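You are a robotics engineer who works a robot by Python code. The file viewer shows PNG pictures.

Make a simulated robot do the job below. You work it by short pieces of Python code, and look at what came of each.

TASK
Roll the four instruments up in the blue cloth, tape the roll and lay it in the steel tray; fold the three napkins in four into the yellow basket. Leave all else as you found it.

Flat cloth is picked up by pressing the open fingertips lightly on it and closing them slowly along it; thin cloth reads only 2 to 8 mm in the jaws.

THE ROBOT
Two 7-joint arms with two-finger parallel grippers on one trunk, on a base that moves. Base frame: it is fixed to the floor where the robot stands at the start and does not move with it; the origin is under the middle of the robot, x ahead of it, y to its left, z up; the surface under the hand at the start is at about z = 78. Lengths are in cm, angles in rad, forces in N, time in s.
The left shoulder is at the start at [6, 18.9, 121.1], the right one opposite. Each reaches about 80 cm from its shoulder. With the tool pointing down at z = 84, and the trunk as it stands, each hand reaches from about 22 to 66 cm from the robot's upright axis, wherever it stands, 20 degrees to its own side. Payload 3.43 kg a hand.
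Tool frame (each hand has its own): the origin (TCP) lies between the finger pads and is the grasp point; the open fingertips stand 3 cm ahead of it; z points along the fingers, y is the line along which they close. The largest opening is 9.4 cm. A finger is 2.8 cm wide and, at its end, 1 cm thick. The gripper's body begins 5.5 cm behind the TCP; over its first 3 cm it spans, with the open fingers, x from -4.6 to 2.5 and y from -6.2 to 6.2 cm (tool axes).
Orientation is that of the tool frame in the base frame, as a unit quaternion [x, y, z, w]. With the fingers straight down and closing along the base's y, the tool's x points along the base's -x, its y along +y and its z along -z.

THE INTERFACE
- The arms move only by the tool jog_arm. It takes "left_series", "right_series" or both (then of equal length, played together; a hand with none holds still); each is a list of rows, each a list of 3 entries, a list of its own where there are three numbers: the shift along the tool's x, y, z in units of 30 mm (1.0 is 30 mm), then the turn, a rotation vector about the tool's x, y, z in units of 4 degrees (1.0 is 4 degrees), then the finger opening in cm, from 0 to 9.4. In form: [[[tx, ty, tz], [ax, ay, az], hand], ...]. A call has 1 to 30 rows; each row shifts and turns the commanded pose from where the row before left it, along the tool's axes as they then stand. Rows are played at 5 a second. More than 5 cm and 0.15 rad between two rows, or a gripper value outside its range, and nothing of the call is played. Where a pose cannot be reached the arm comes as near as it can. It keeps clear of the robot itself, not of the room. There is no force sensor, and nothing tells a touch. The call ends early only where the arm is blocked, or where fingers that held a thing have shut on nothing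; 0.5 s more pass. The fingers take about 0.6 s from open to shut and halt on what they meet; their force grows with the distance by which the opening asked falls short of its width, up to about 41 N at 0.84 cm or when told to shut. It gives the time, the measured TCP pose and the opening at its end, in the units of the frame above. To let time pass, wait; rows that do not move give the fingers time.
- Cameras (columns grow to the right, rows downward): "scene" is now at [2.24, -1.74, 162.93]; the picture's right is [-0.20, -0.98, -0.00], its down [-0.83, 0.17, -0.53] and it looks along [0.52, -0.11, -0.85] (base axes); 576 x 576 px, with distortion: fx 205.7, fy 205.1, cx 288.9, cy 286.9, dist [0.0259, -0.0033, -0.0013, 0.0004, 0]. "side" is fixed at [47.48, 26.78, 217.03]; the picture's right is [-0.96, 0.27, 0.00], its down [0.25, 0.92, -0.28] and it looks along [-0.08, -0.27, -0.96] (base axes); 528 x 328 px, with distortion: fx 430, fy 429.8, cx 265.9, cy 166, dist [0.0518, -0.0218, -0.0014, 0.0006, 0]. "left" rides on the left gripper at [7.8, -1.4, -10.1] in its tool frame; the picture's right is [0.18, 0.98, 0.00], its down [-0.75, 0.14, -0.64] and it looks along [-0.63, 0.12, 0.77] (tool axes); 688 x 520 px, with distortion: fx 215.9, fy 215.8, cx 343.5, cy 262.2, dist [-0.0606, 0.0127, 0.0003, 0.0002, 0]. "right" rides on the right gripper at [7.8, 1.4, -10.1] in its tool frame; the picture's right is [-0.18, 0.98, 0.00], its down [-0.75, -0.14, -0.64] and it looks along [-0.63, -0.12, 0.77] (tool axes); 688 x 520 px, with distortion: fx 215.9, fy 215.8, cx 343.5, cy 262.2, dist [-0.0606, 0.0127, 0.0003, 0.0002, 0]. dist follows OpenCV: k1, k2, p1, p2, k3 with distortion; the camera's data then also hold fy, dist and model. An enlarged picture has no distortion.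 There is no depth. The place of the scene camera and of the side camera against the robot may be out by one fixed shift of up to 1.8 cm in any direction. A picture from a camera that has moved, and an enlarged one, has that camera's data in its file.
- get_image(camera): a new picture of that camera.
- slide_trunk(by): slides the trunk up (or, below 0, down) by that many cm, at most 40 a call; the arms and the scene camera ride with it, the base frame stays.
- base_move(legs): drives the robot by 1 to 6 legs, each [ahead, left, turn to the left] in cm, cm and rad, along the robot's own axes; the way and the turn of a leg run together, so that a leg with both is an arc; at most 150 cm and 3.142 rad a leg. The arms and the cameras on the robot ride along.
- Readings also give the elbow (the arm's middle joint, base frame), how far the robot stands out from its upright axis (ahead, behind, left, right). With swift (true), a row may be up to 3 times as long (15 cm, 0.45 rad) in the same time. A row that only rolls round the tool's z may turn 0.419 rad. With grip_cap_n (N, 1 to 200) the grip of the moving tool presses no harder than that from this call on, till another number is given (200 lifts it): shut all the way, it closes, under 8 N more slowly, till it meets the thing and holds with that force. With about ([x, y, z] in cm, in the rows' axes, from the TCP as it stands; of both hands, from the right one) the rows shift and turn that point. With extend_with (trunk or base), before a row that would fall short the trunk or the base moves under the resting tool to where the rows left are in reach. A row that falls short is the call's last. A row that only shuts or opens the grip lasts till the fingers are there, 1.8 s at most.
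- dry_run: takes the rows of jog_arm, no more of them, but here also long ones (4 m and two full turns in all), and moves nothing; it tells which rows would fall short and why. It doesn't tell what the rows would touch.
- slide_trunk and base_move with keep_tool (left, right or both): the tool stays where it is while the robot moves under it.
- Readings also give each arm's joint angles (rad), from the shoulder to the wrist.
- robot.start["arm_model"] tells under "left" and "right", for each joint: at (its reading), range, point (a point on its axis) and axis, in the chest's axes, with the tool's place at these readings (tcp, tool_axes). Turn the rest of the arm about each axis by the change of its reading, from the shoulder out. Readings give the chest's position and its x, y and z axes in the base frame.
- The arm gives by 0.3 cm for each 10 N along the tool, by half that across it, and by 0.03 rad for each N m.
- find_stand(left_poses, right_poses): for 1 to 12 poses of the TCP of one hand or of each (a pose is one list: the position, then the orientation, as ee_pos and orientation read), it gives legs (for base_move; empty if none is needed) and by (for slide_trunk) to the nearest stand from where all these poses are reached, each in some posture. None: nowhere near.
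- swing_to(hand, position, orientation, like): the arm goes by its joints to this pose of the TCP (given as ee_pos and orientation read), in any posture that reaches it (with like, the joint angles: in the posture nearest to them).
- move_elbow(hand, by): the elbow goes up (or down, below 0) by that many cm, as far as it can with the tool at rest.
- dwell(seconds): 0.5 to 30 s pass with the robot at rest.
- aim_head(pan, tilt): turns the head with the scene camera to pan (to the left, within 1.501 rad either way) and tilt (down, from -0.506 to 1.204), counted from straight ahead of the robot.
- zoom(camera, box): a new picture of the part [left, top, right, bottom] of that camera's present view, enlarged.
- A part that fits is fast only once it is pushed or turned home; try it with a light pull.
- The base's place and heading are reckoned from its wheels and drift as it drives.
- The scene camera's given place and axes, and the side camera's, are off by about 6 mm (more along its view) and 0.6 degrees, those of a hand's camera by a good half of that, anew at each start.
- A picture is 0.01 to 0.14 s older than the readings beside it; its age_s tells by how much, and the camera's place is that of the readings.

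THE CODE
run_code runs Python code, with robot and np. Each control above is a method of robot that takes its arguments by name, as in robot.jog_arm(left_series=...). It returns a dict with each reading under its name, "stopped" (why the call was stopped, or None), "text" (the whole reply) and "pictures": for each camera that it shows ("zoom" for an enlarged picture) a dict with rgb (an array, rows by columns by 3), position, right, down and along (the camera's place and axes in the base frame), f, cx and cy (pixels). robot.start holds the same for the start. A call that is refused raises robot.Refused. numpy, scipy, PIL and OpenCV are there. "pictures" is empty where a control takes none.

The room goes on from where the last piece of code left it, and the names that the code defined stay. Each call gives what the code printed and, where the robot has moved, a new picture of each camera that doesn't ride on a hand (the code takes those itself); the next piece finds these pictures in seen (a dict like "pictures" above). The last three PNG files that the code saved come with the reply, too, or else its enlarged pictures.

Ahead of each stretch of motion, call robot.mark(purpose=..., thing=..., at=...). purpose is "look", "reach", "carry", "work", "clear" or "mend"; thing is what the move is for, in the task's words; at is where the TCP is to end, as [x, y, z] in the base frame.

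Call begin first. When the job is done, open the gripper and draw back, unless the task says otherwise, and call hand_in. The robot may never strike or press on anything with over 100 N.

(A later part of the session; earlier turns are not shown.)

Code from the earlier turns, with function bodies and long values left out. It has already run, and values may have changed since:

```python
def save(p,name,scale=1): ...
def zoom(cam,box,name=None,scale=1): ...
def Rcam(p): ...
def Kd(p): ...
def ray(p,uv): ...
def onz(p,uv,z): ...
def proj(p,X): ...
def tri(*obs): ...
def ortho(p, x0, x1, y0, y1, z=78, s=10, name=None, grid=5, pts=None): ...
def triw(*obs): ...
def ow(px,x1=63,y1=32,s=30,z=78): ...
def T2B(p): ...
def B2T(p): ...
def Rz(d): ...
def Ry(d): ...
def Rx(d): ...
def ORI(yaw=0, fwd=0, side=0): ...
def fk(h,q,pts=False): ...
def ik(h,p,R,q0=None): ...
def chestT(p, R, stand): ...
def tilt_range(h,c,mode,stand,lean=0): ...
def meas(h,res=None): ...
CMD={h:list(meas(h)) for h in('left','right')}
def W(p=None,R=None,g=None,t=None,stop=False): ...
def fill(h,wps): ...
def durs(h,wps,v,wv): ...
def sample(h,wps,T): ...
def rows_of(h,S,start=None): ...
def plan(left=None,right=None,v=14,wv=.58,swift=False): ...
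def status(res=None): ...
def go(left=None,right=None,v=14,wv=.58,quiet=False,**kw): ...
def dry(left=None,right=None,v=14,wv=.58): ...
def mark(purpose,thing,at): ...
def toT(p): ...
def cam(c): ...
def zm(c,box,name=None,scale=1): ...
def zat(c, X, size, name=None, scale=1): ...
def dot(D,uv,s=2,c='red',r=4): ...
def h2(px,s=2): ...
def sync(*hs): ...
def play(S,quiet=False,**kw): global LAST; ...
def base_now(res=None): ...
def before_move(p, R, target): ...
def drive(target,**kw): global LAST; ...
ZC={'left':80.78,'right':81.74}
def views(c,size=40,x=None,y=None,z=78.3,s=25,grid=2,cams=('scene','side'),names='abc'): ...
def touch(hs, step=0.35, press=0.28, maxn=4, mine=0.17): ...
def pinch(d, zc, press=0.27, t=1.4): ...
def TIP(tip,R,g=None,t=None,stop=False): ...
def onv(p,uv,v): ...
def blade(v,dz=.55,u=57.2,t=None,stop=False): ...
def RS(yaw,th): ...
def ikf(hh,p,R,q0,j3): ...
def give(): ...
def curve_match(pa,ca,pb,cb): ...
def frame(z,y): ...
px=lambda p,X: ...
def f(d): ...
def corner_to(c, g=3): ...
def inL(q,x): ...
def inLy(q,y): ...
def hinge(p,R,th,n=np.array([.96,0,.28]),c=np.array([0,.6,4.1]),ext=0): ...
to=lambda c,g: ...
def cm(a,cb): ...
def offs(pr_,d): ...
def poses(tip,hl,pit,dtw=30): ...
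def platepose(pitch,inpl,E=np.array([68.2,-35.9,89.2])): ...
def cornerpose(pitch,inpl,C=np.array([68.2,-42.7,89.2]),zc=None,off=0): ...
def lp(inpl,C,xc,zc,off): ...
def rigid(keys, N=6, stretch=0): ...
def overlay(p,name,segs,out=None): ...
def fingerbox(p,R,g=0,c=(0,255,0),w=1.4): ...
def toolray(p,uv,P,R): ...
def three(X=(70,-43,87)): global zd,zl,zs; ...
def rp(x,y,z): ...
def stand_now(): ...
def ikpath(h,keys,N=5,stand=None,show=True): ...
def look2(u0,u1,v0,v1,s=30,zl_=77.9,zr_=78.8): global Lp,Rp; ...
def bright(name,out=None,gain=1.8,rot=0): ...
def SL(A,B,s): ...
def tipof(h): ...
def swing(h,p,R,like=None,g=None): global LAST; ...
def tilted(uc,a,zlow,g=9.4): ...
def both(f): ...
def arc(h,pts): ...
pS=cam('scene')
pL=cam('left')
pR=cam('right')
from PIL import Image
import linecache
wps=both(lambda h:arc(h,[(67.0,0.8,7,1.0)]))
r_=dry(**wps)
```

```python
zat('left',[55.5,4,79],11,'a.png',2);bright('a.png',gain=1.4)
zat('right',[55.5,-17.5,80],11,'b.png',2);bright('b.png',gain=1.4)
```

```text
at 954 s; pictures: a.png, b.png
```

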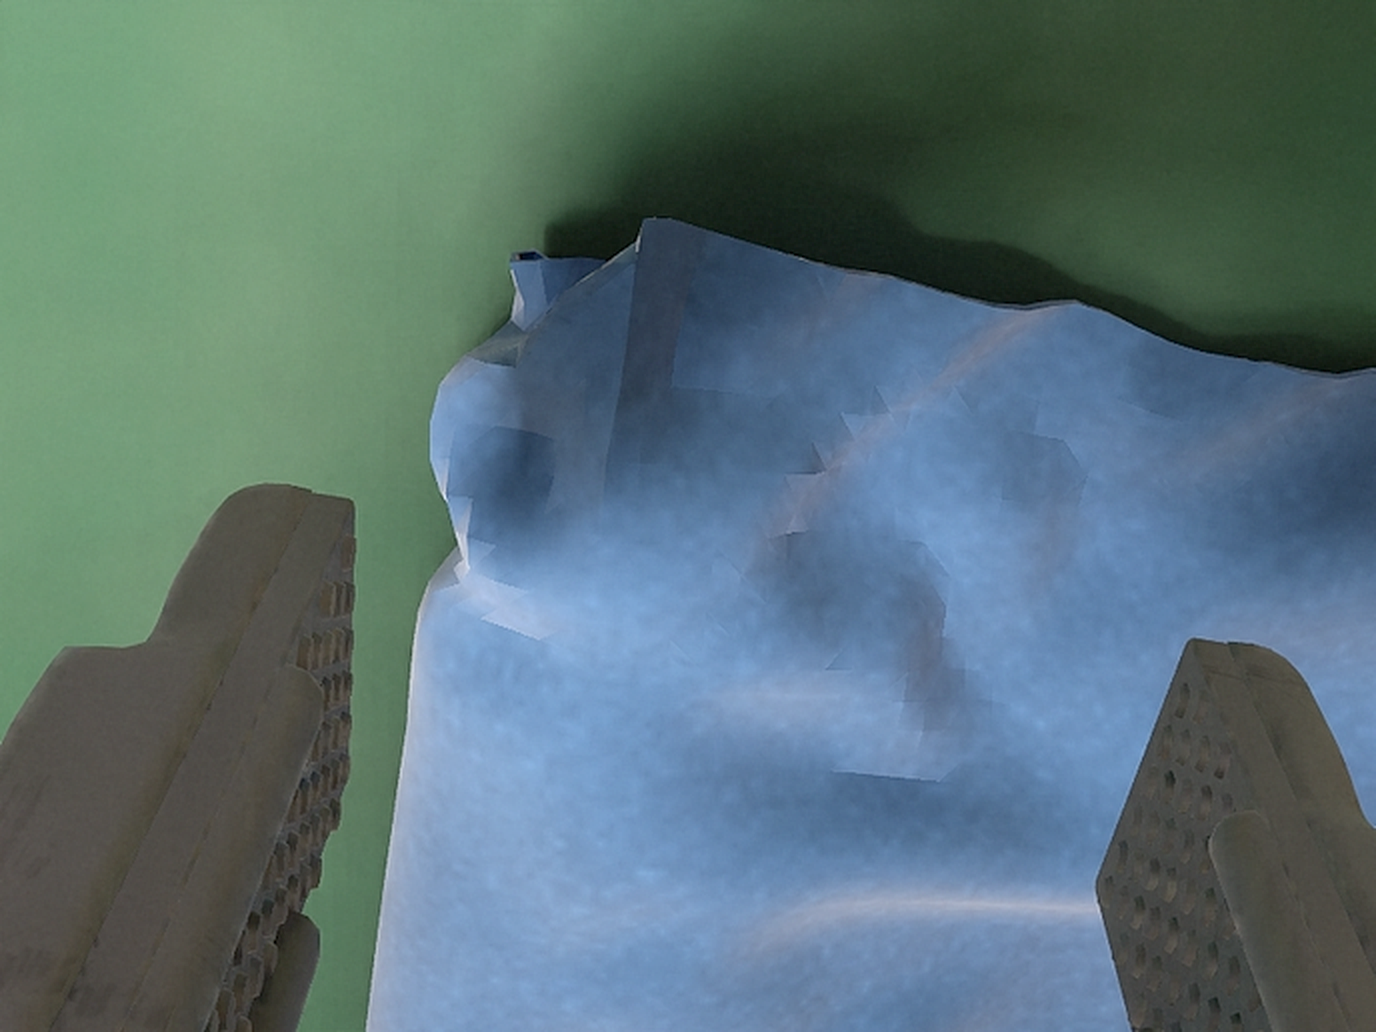

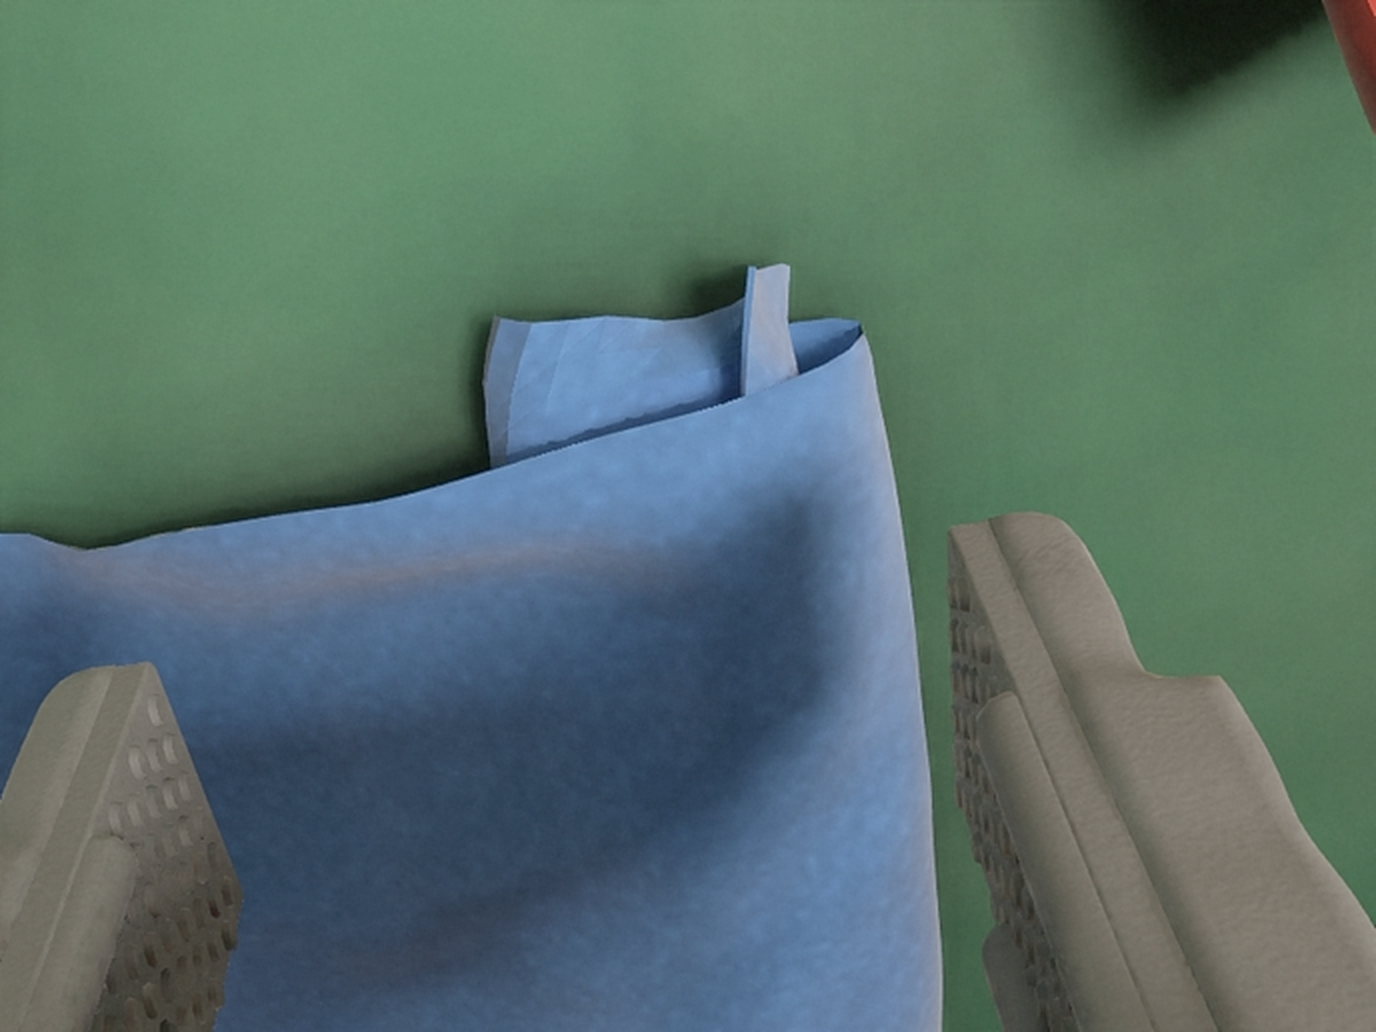

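```python
mark('reach','blue cloth roll',[54.8,5.0,80.8])
go(left=[W([54.9,5.0,83.8],ORI(-90),6.6,t=.6),W([54.8,5.0,ZC['left']+.1],t=1.2),W(t=.2)],
   right=[W([55.2,-17.6,84.8],ORI(90),6.4,t=.6),W([55.15,-17.6,ZC['right']+.1],t=1.2),W(t=.2)])
zat('left',[55,4.5,79],13,'a.png',1.3);zat('right',[55.5,-17.5,80],13,'b.png',1.3)
zat('scene',[57,-6,79],34,'c.png',1.5)
```

```text
l p [54.82  4.99 80.74] err [ 0.02 -0.01 -0.14] aerr 0.005 g 6.7 q [-0.23  0.86  0.89  0.96 -0.01  0.42 -1.33] elb [ 41.   8. 125.]
r p [ 55.11 -17.62  81.77] err [-0.04 -0.02 -0.07] aerr 0.005 g 6.37 q [-0.14  1.28 -0.1   1.72  0.    0.24 -1.43] elb [ 45. -19. 128.]
t 956.1 stopped None base [7.49, -5.6, -0.138] chest [7.75, -5.56, 120.5]
at 956 s; pictures: scene, side, a.png, b.png, c.png
```

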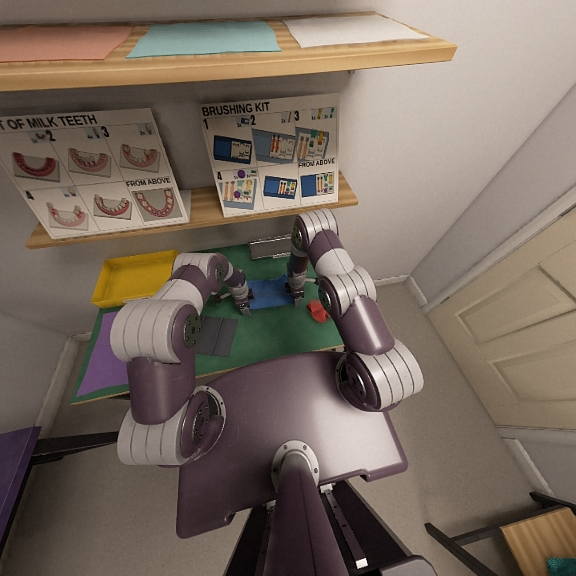

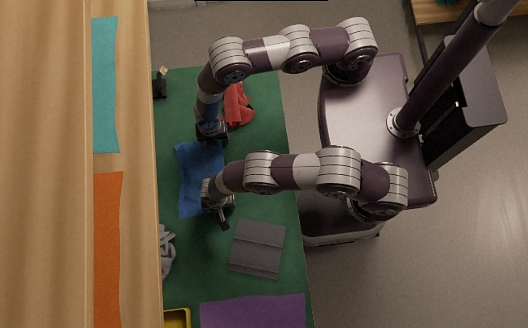

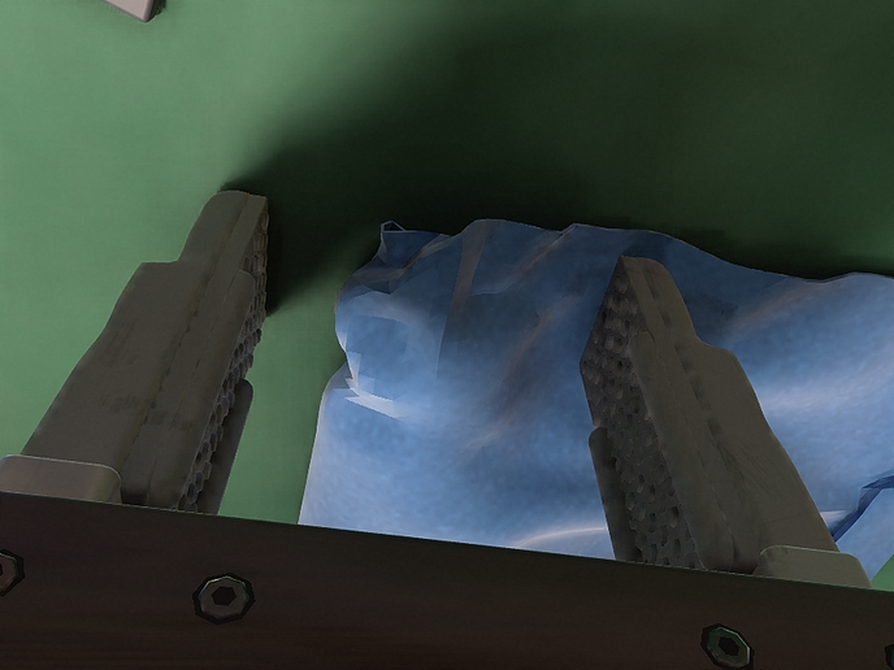

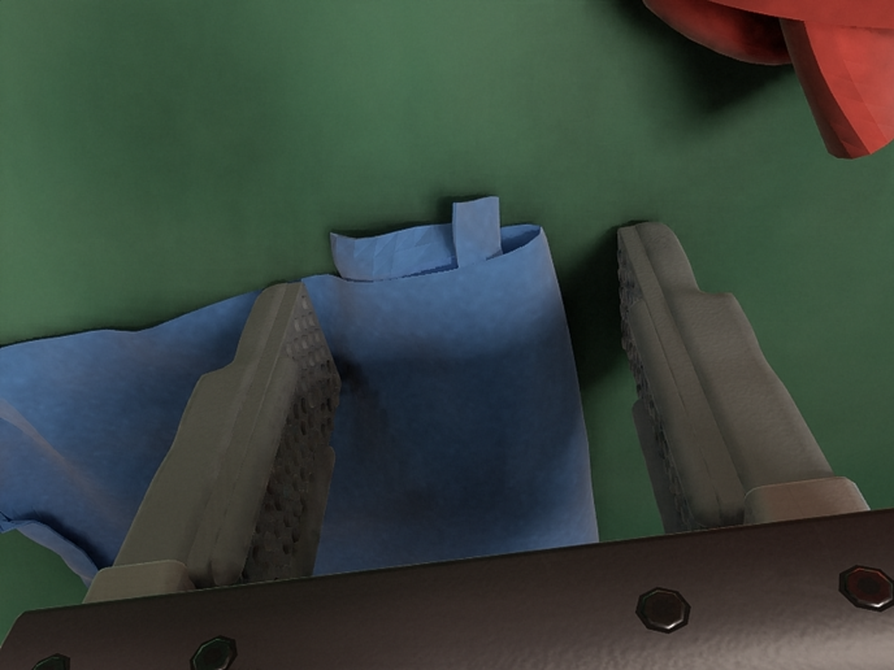

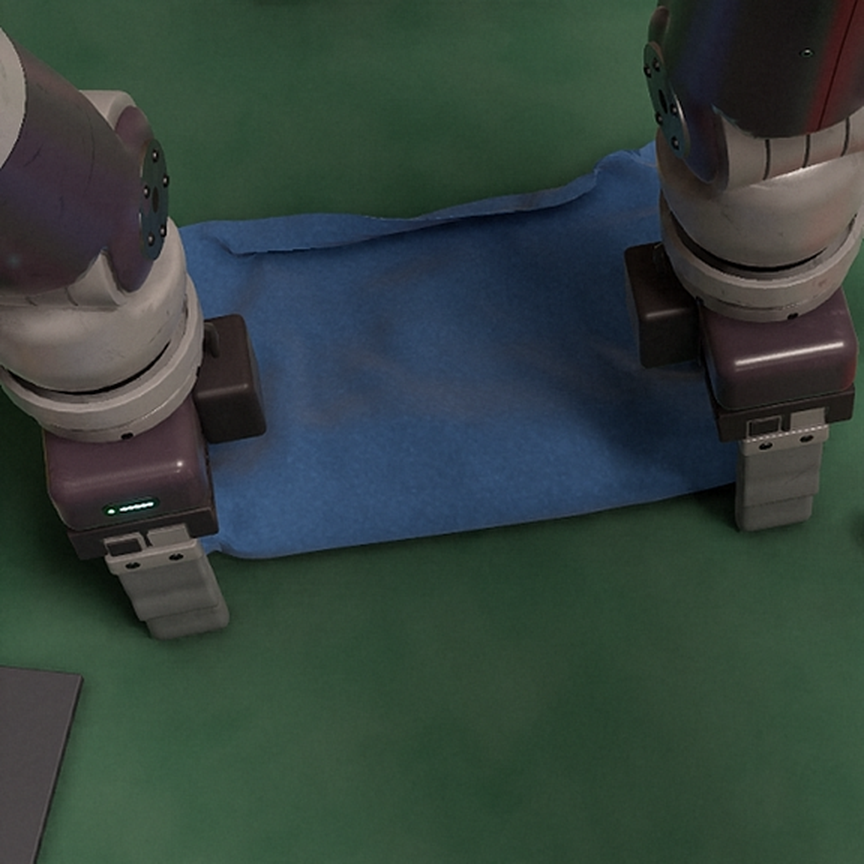

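```python
mark('work','blue cloth roll',[56.4,5.0,80.8])
go(left=[W([56.1,5.0,ZC['left']+.05],None,1.4,t=1.6),W([56.3,5.0,ZC['left']+.1],None,0.0,t=.6),W(t=.4)],
   right=[W([56.5,-17.6,ZC['right']+.0],None,1.4,t=1.6),W([56.8,-17.6,ZC['right']+.05],None,0.0,t=.6),W(t=.4)])
zat('left',[55.5,4.5,79],13,'a.png',1.3);zat('right',[56,-17.5,80],13,'b.png',1.3)
zat('scene',[57,-6,79],34,'c.png',1.5)
```

```text
l p [56.28  5.02 80.78] err [-0.02  0.02 -0.1 ] aerr 0.005 g 0.63 q [-0.22  0.92  0.84  0.91  0.01  0.48 -1.36] elb [ 41.   8. 124.]
r p [ 56.64 -17.6   81.92] err [-0.16 -0.    0.13] aerr 0.006 g 0.4 q [-0.13  1.31 -0.12  1.65 -0.    0.3  -1.43] elb [ 45. -19. 127.]
t 964.3 stopped None base [7.49, -5.59, -0.138] chest [7.68, -5.54, 120.52]
at 967 s; pictures: scene, side, a.png, b.png, c.png
```

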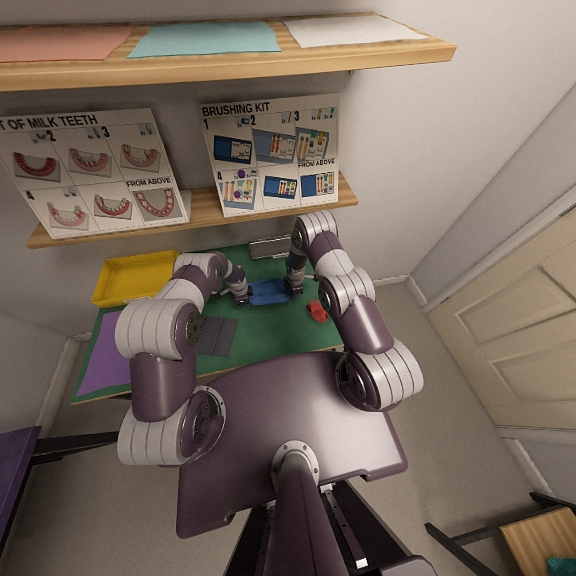

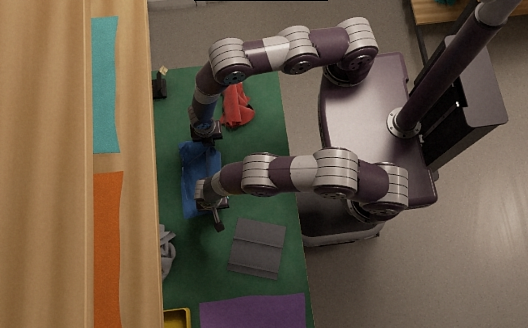

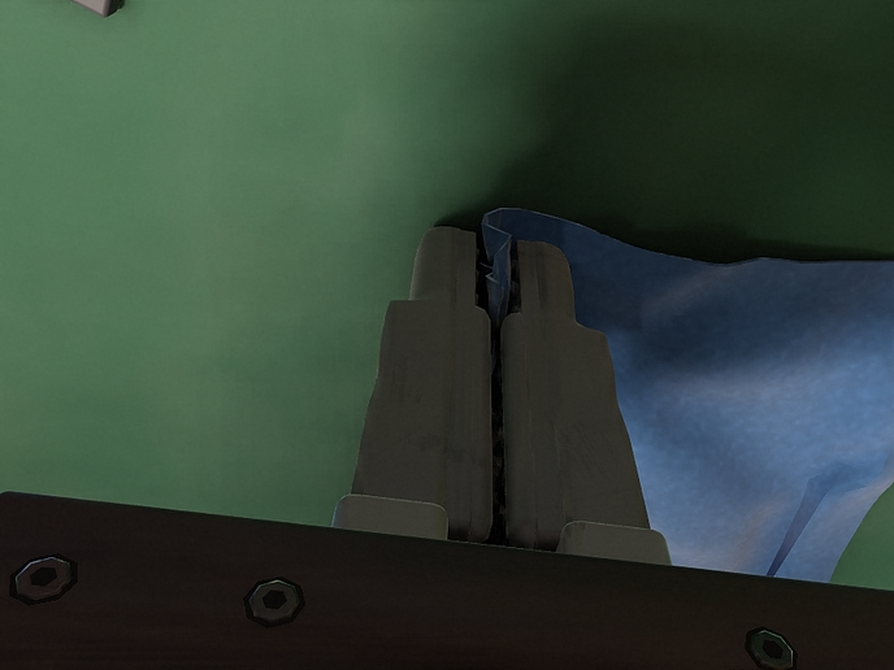

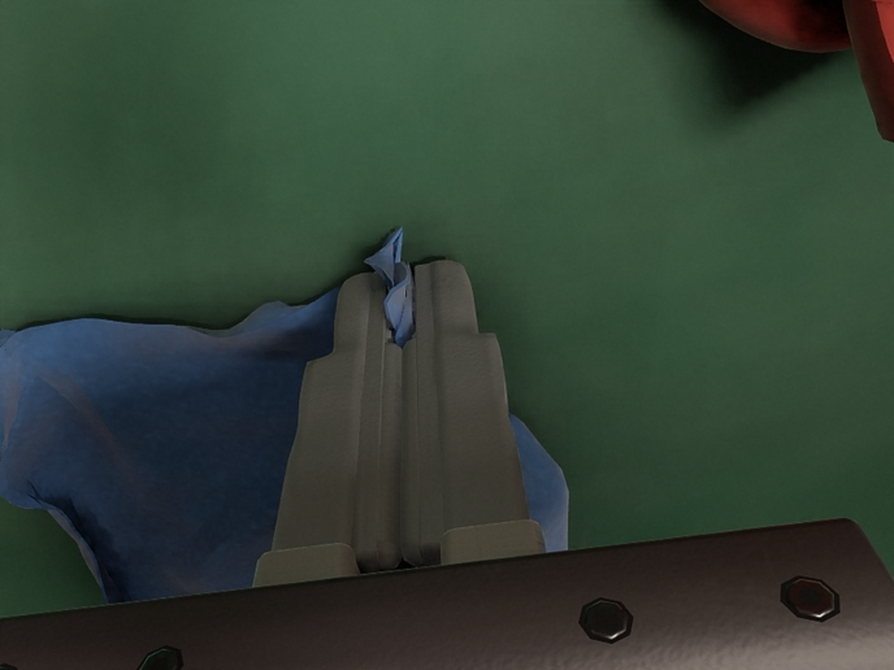

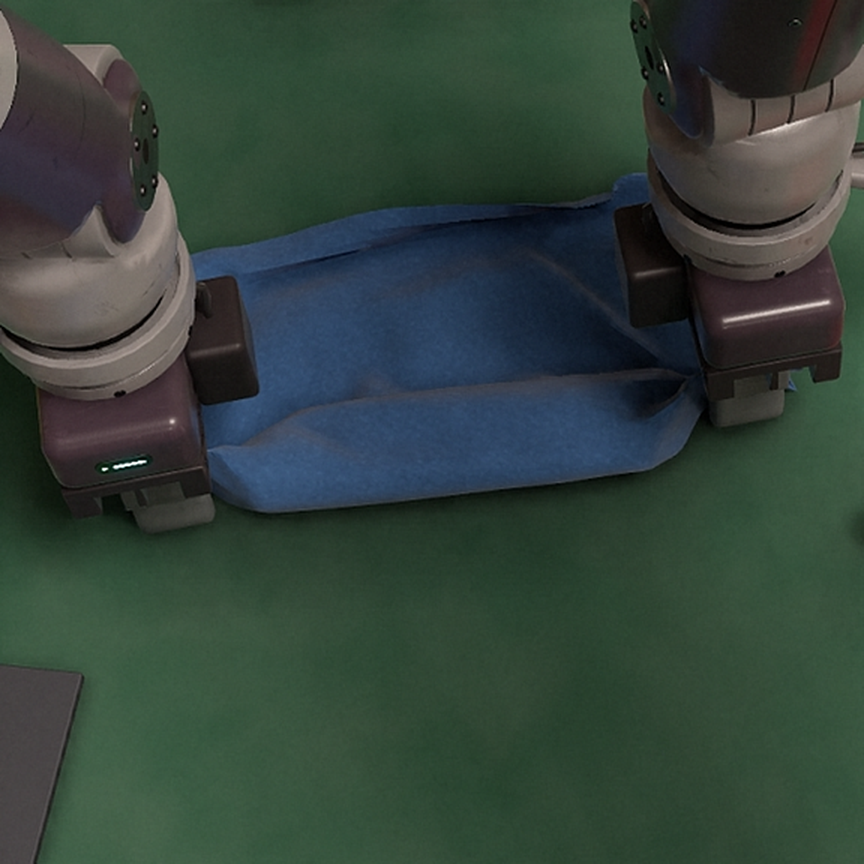

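```python
mark('work','blue cloth roll',[53,4.9,87])
go(left=[W([55.8,4.9,ZC['left']+2.2],t=1.2),W([54,4.85,ZC['left']+5.5],t=1.0)],
   right=[W([56.3,-17.5,ZC['right']+2.1],t=1.2),W([54.6,-17.45,ZC['right']+5.3],t=1.0)])
zat('left',[54,4,82],16,'a.png',1.3);zat('right',[55,-17,83],16,'b.png',1.3)
zat('scene',[55,-6,82],34,'c.png',1.5)
```

```text
l p [54.    4.89 86.13] err [ 0.    0.04 -0.15] aerr 0.005 g 0.63 q [-0.24  0.66  0.92  1.1   0.01  0.46 -1.34] elb [ 39.   8. 130.]
r p [ 54.53 -17.43  86.95] err [-0.07  0.02 -0.09] aerr 0.004 g 0.4 q [-0.15  1.12 -0.09  1.83 -0.01  0.28 -1.41] elb [ 44. -19. 133.]
t 969.0 stopped None base [7.49, -5.59, -0.138] chest [7.8, -5.57, 120.53]
at 970 s; pictures: scene, side, a.png, b.png, c.png
```

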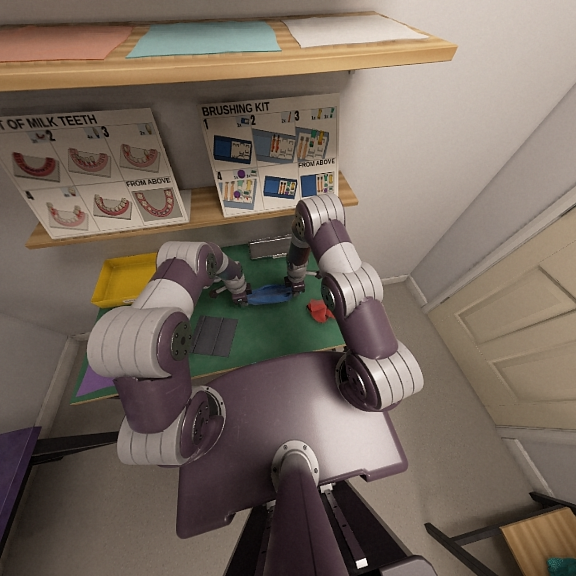

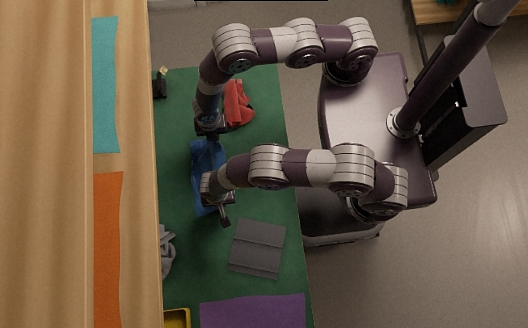

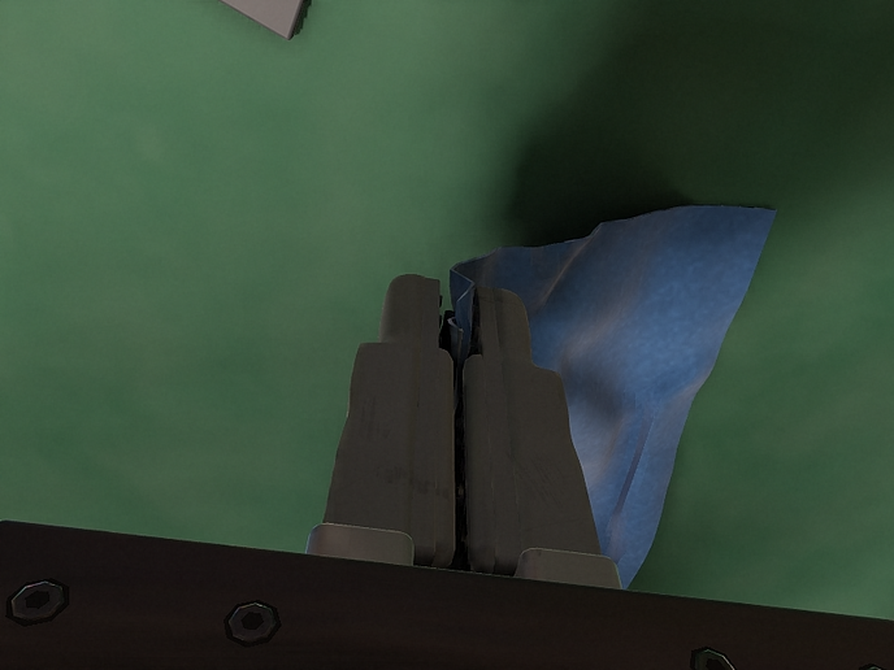

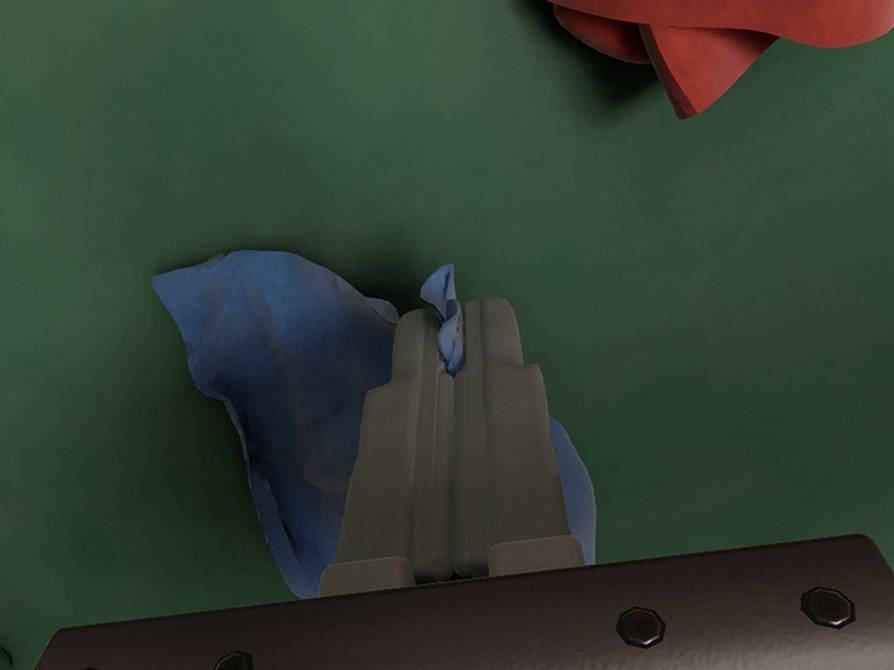

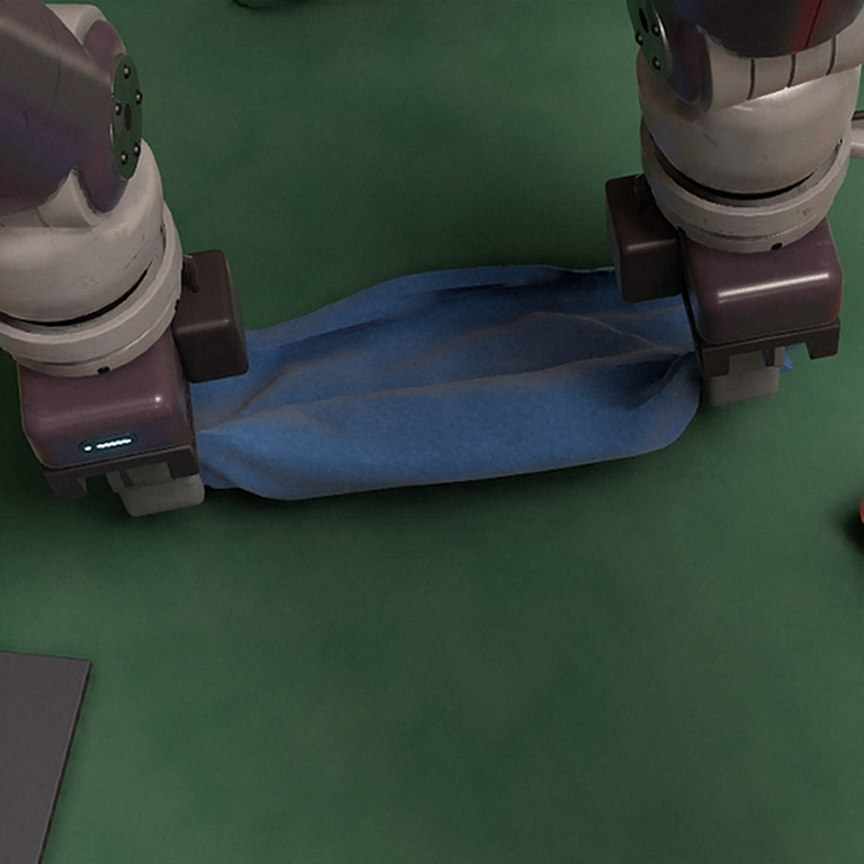

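```python
mark('work','blue cloth roll',[46,4.85,92])
wps=dict(left=[W([51,4.85,ZC['left']+9],t=.8),W([46.5,4.85,ZC['left']+11.3],t=1.2)],
   right=[W([51.6,-17.45,ZC['right']+8.8],t=.8),W([47.1,-17.45,ZC['right']+11.1],t=1.2)])
r_=dry(**wps)
if 'every row' in r_['text']:
    go(**wps)
    zat('left',[46.5,2,84],24,'a.png',1.3);zat('right',[47,-15,85],24,'b.png',1.3)
    zat('scene',[47,-6,85],36,'c.png',1.5)
```

```text
10 rows; every row is in reach
l p [46.52  4.86 91.9 ] err [ 0.02  0.01 -0.18] aerr 0.005 g 0.63 q [-0.29  0.25  1.09  1.42  0.01  0.39 -1.29] elb [ 34.   9. 136.]
r p [ 47.08 -17.5   92.79] err [-0.02 -0.05 -0.05] aerr 0.005 g 0.4 q [-0.18  0.84 -0.03  2.18 -0.01  0.15 -1.38] elb [ 40. -19. 140.]
t 973.1 stopped None base [7.49, -5.6, -0.138] chest [7.75, -5.56, 120.56]
at 974 s; pictures: scene, side, a.png, b.png, c.png
```

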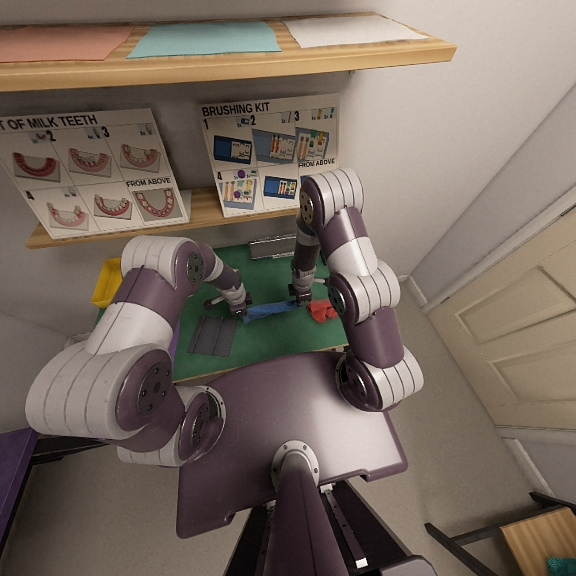

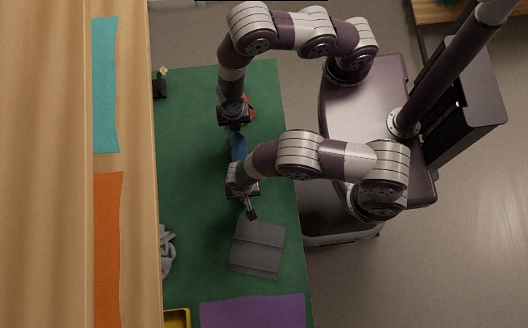

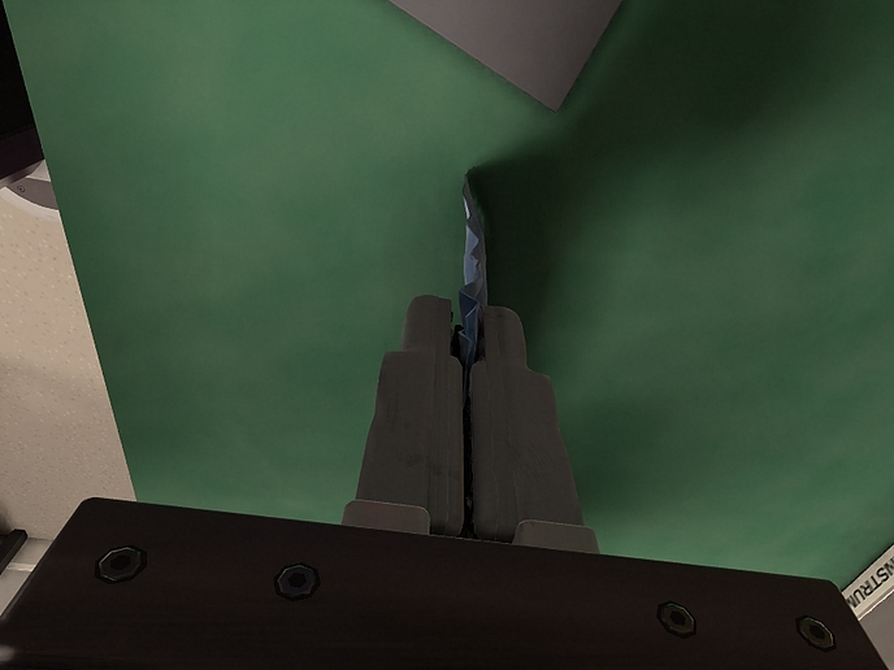

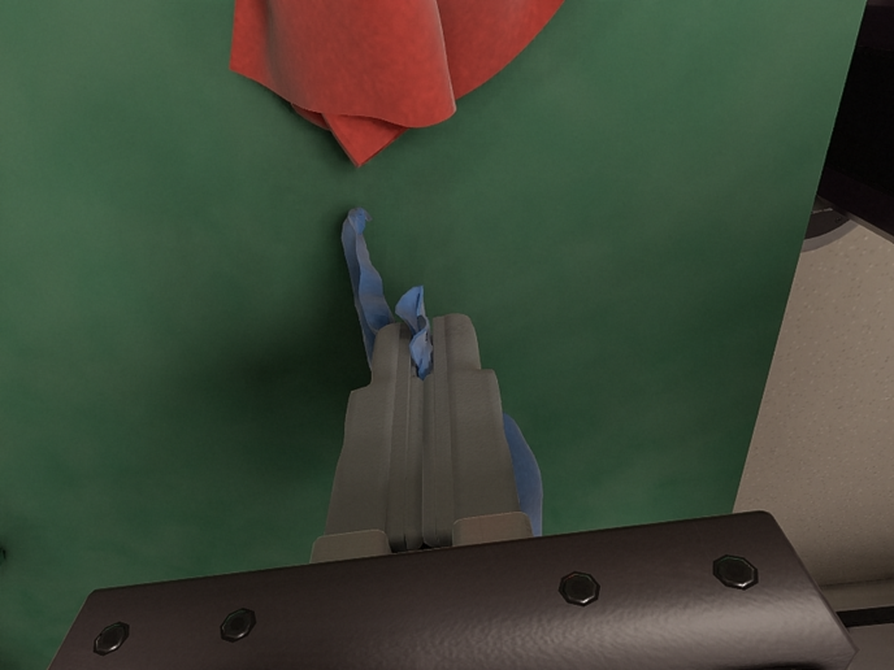

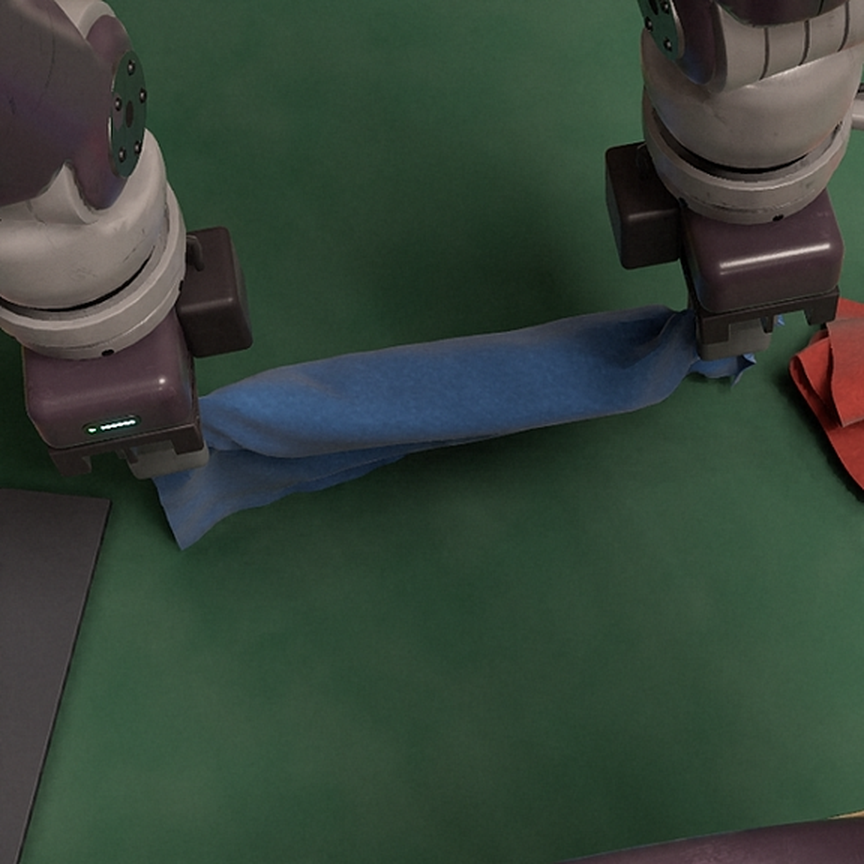

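```python
mark('work','blue cloth roll',[59.5,4.85,81.3])
pts=[(49.5,11.0,.6),(52.8,9.3,.6),(55.6,6.5,.6),(57.6,3.4,.6),(59.3,1.2,.6),(60,.6,.6)]
wps=dict(left=[W([u,4.85,ZC['left']+dz],t=t) for u,dz,t in pts],right=[W([u+.6,-17.45,ZC['right']+dz-.1],t=t) for u,dz,t in pts])
r_=dry(**wps)
if 'every row' in r_['text']:
    go(**wps)
    zat('left',[56,3,79],18,'a.png',1.3);zat('right',[56.5,-16,80],18,'b.png',1.3)
    zat('scene',[56,-6,79],34,'c.png',1.5)
```

```text
18 rows; every row is in reach
l p [59.97  4.85 81.19] err [-0.03 -0.   -0.19] aerr 0.005 g 0.63 q [-0.21  1.03  0.74  0.78  0.01  0.6  -1.37] elb [ 42.   9. 122.]
r p [ 60.52 -17.49  82.2 ] err [-0.08 -0.04 -0.04] aerr 0.004 g 0.4 q [-0.13  1.36 -0.12  1.46 -0.    0.44 -1.44] elb [ 46. -19. 126.]
t 977.9 stopped None base [7.49, -5.59, -0.138] chest [7.81, -5.57, 120.56]
at 979 s; pictures: scene, side, a.png, b.png, c.png
```

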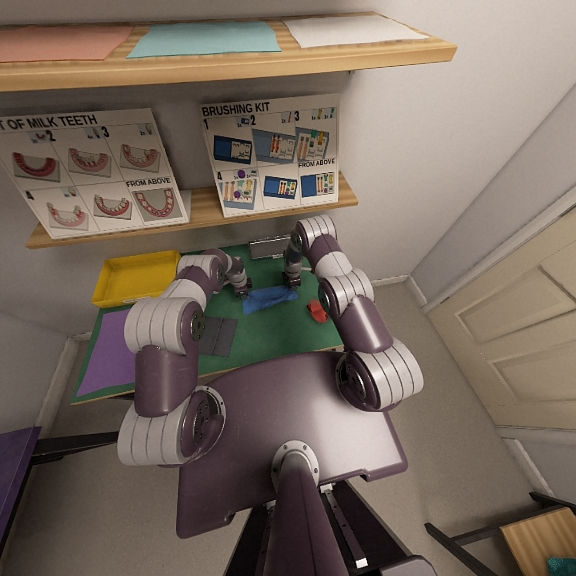

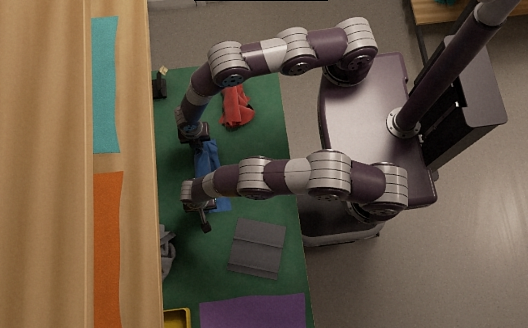

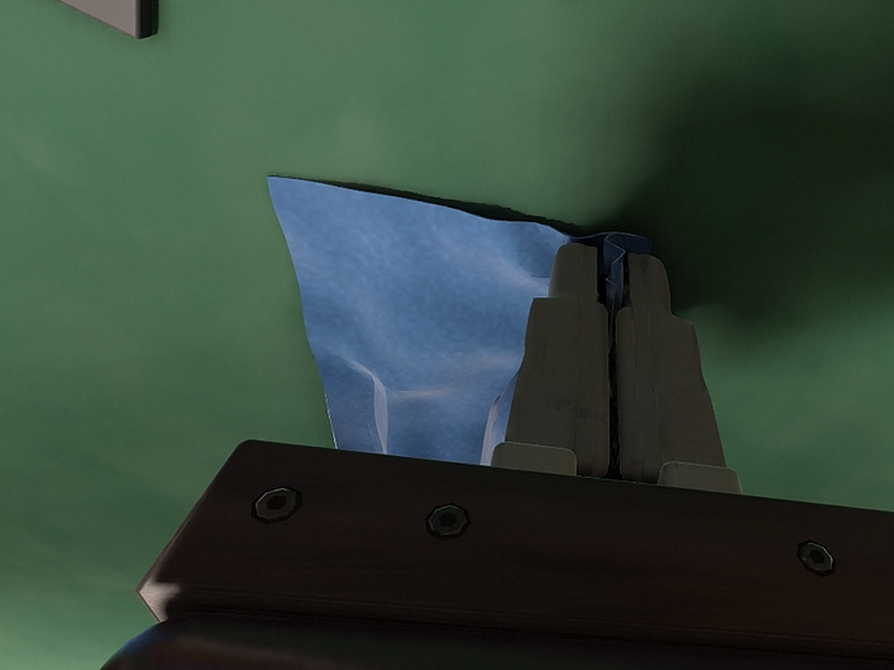

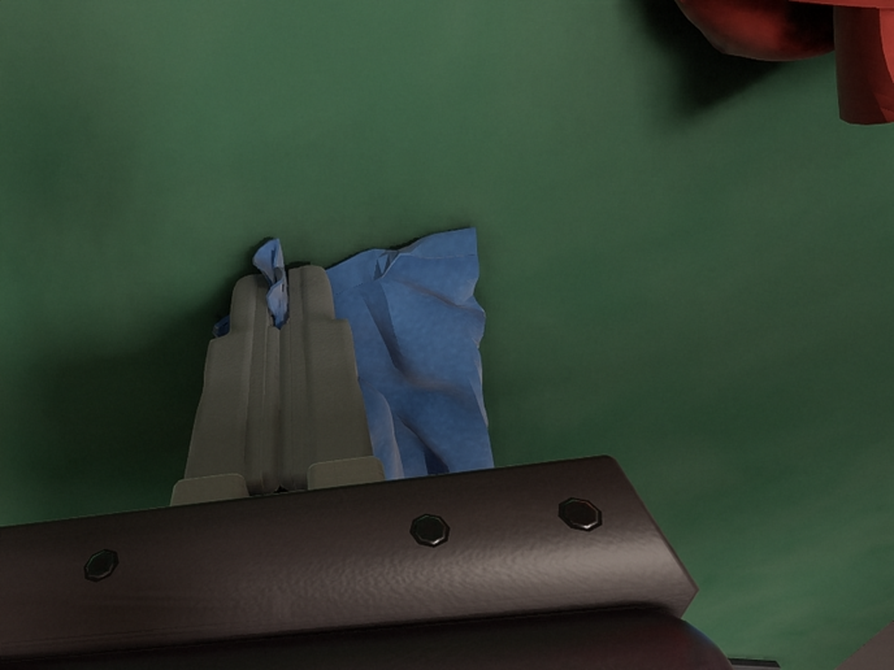

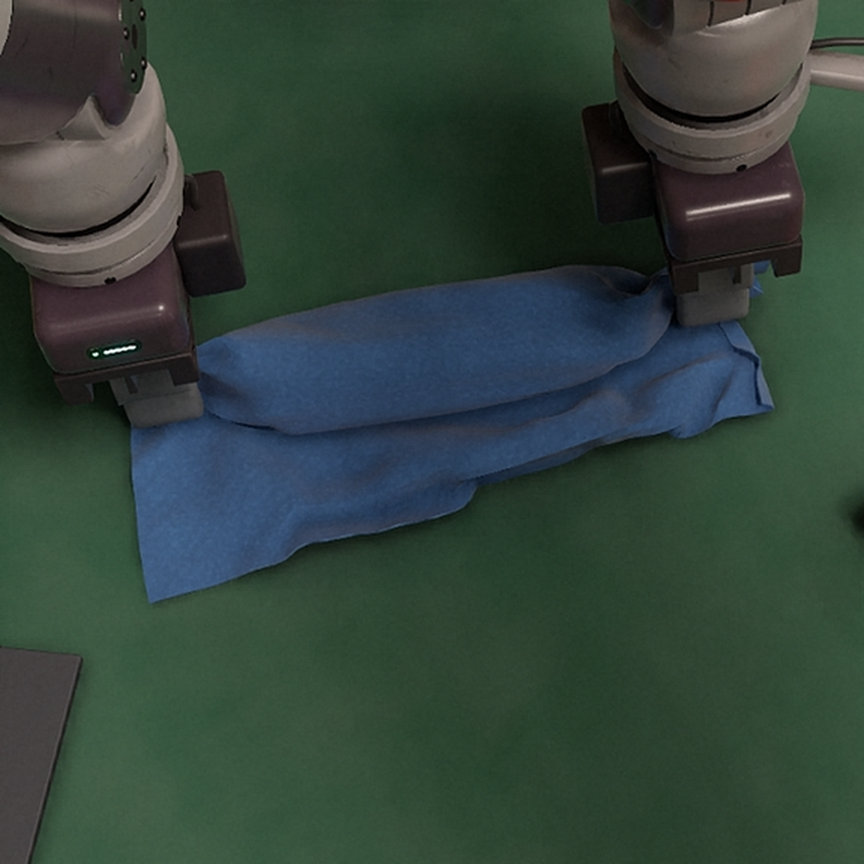

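```python
mark('reach','blue cloth',[52,3,84])
wl=[W([60,4.85,ZC['left']+.35],None,2.2,t=.6),W([60,5.0,ZC['left']+4.6],t=.8),W([53,3.5,85.3],None,2.9,t=.8)]
wr=[W([60.6,-17.45,ZC['right']+.3],None,2.2,t=.6),W([60.6,-17.6,ZC['right']+4.6],t=.8),W([54,-15,86.3],None,2.9,t=.8)]
r_=dry(left=wl,right=wr)
if 'every row' in r_['text']:
    go(left=wl,right=wr)
    Lp=cam('left');ortho(Lp,46,66,-10,10,z=78.0,s=40,name='a.png',grid=1)
    Rp=cam('right');ortho(Rp,46,66,-23,-3,z=78.9,s=40,name='b.png',grid=1)
    zs=zat('scene',[57,-6,79],34);ortho(zs,46,68,-24,11,z=78.8,s=30,name='c.png',grid=2)
```

```text
11 rows; every row is in reach
l p [52.97  3.5  85.11] err [-0.03  0.   -0.19] aerr 0.005 g 2.87 q [-0.28  0.67  0.95  1.09 -0.01  0.42 -1.28] elb [ 39.   7. 129.]
r p [ 53.96 -14.99  86.23] err [-0.04  0.01 -0.07] aerr 0.005 g 2.9 q [-0.21  1.11 -0.02  1.79 -0.01  0.26 -1.35] elb [ 43. -17. 132.]
t 982.2 stopped None base [7.49, -5.6, -0.138] chest [7.81, -5.56, 120.56]
at 982 s; pictures: scene, side, a.png, b.png, c.png
```

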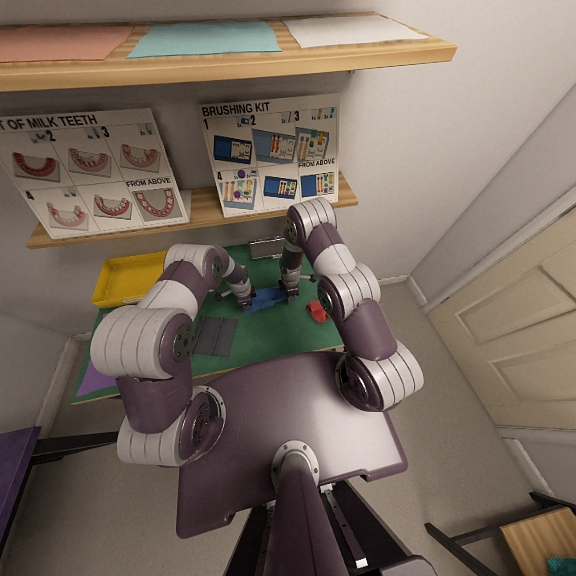

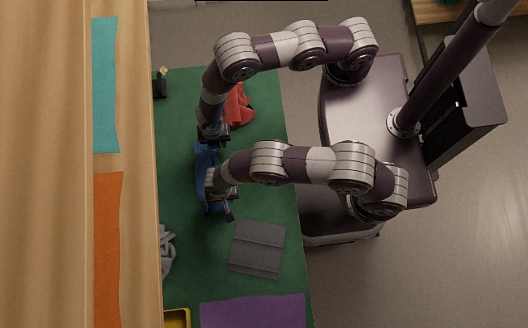

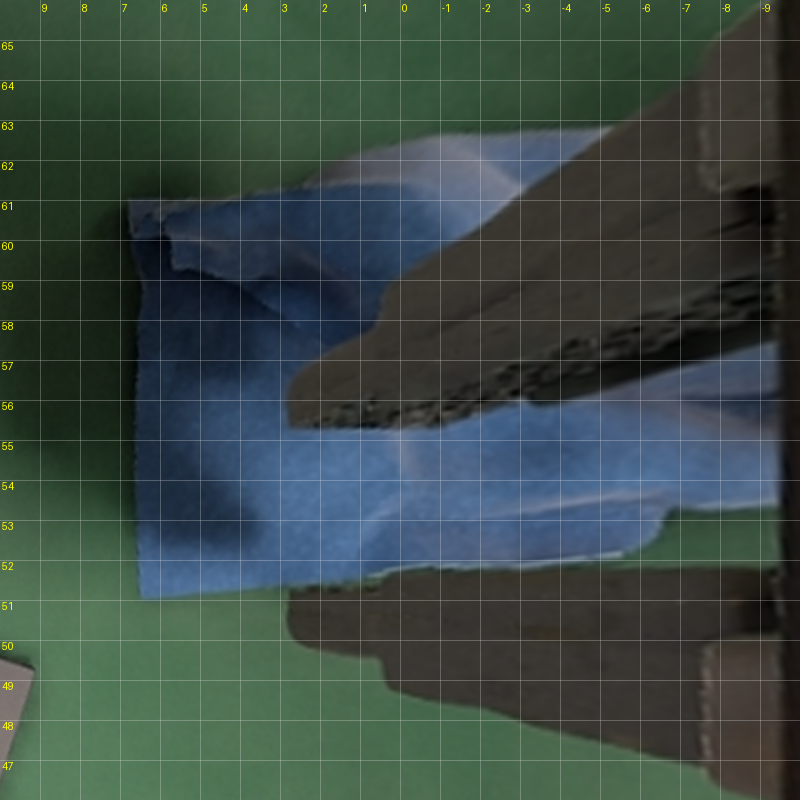

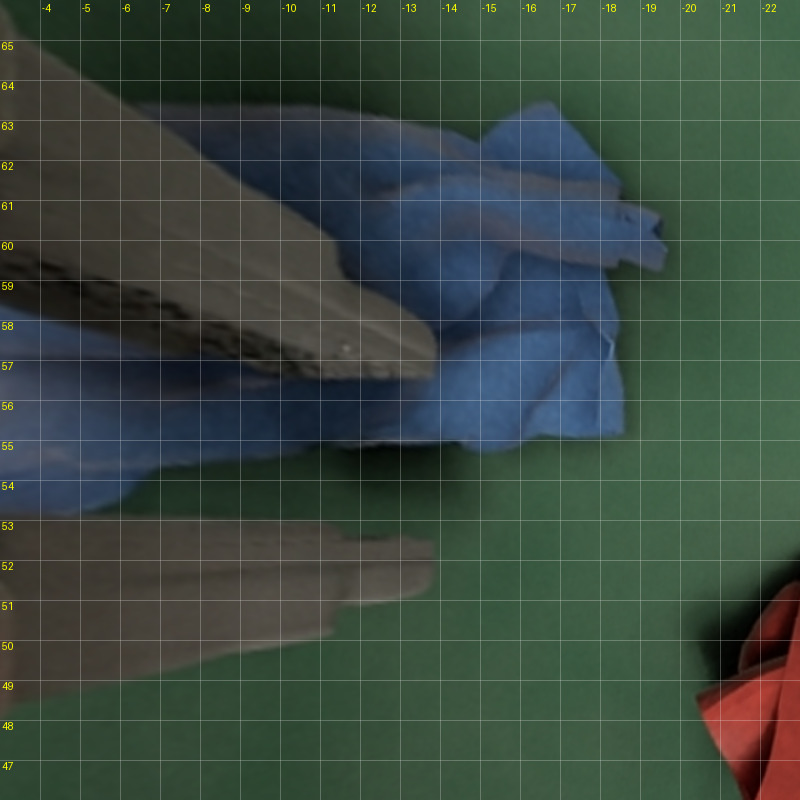

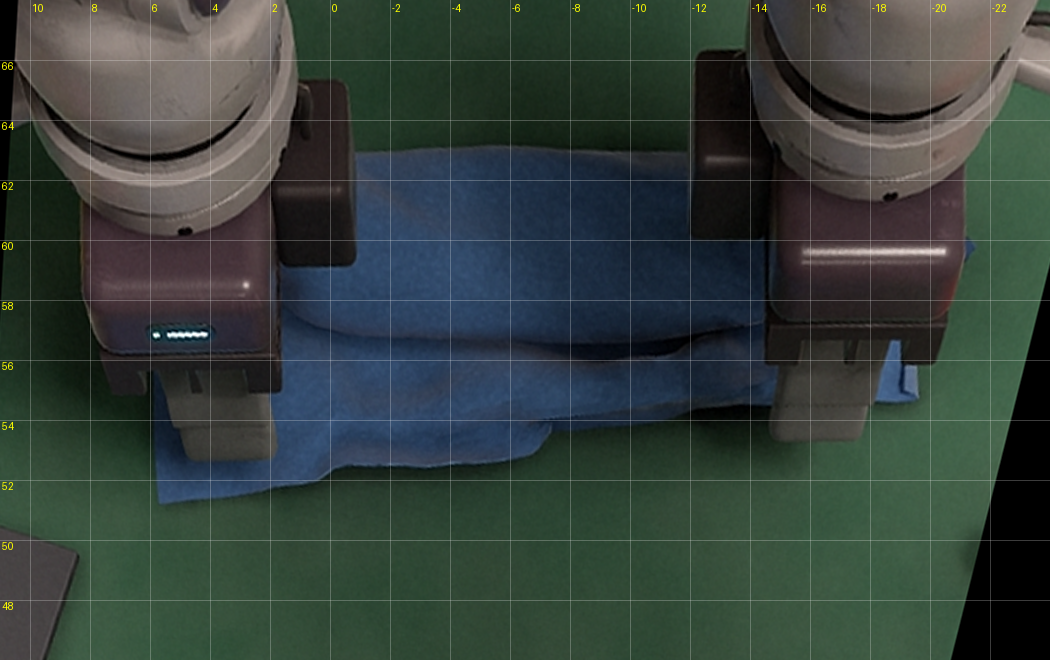

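```python
mark('reach','blue cloth',[52.3,4.3,80.6])
go(left=[W([52.4,4.3,82.8],ORI(-90),2.9,t=.6),W([52.3,4.4,ZC['left']-.15],t=.8),W(t=.2)],
   right=[W([55.7,-16.8,83.8],ORI(90),2.9,t=.6),W([55.85,-16.9,ZC['right']-.3],t=.8),W(t=.2)],quiet=True)
zc=touch(['left','right'])
zat('left',tipof('left'),10,'a.png',1);zat('right',tipof('right'),10,'b.png',1)
```

```text
touch {'left': 80.75, 'right': 81.7} {'left': 0.47, 'right': 0.26}
at 985 s; pictures: scene, side, a.png, b.png
```

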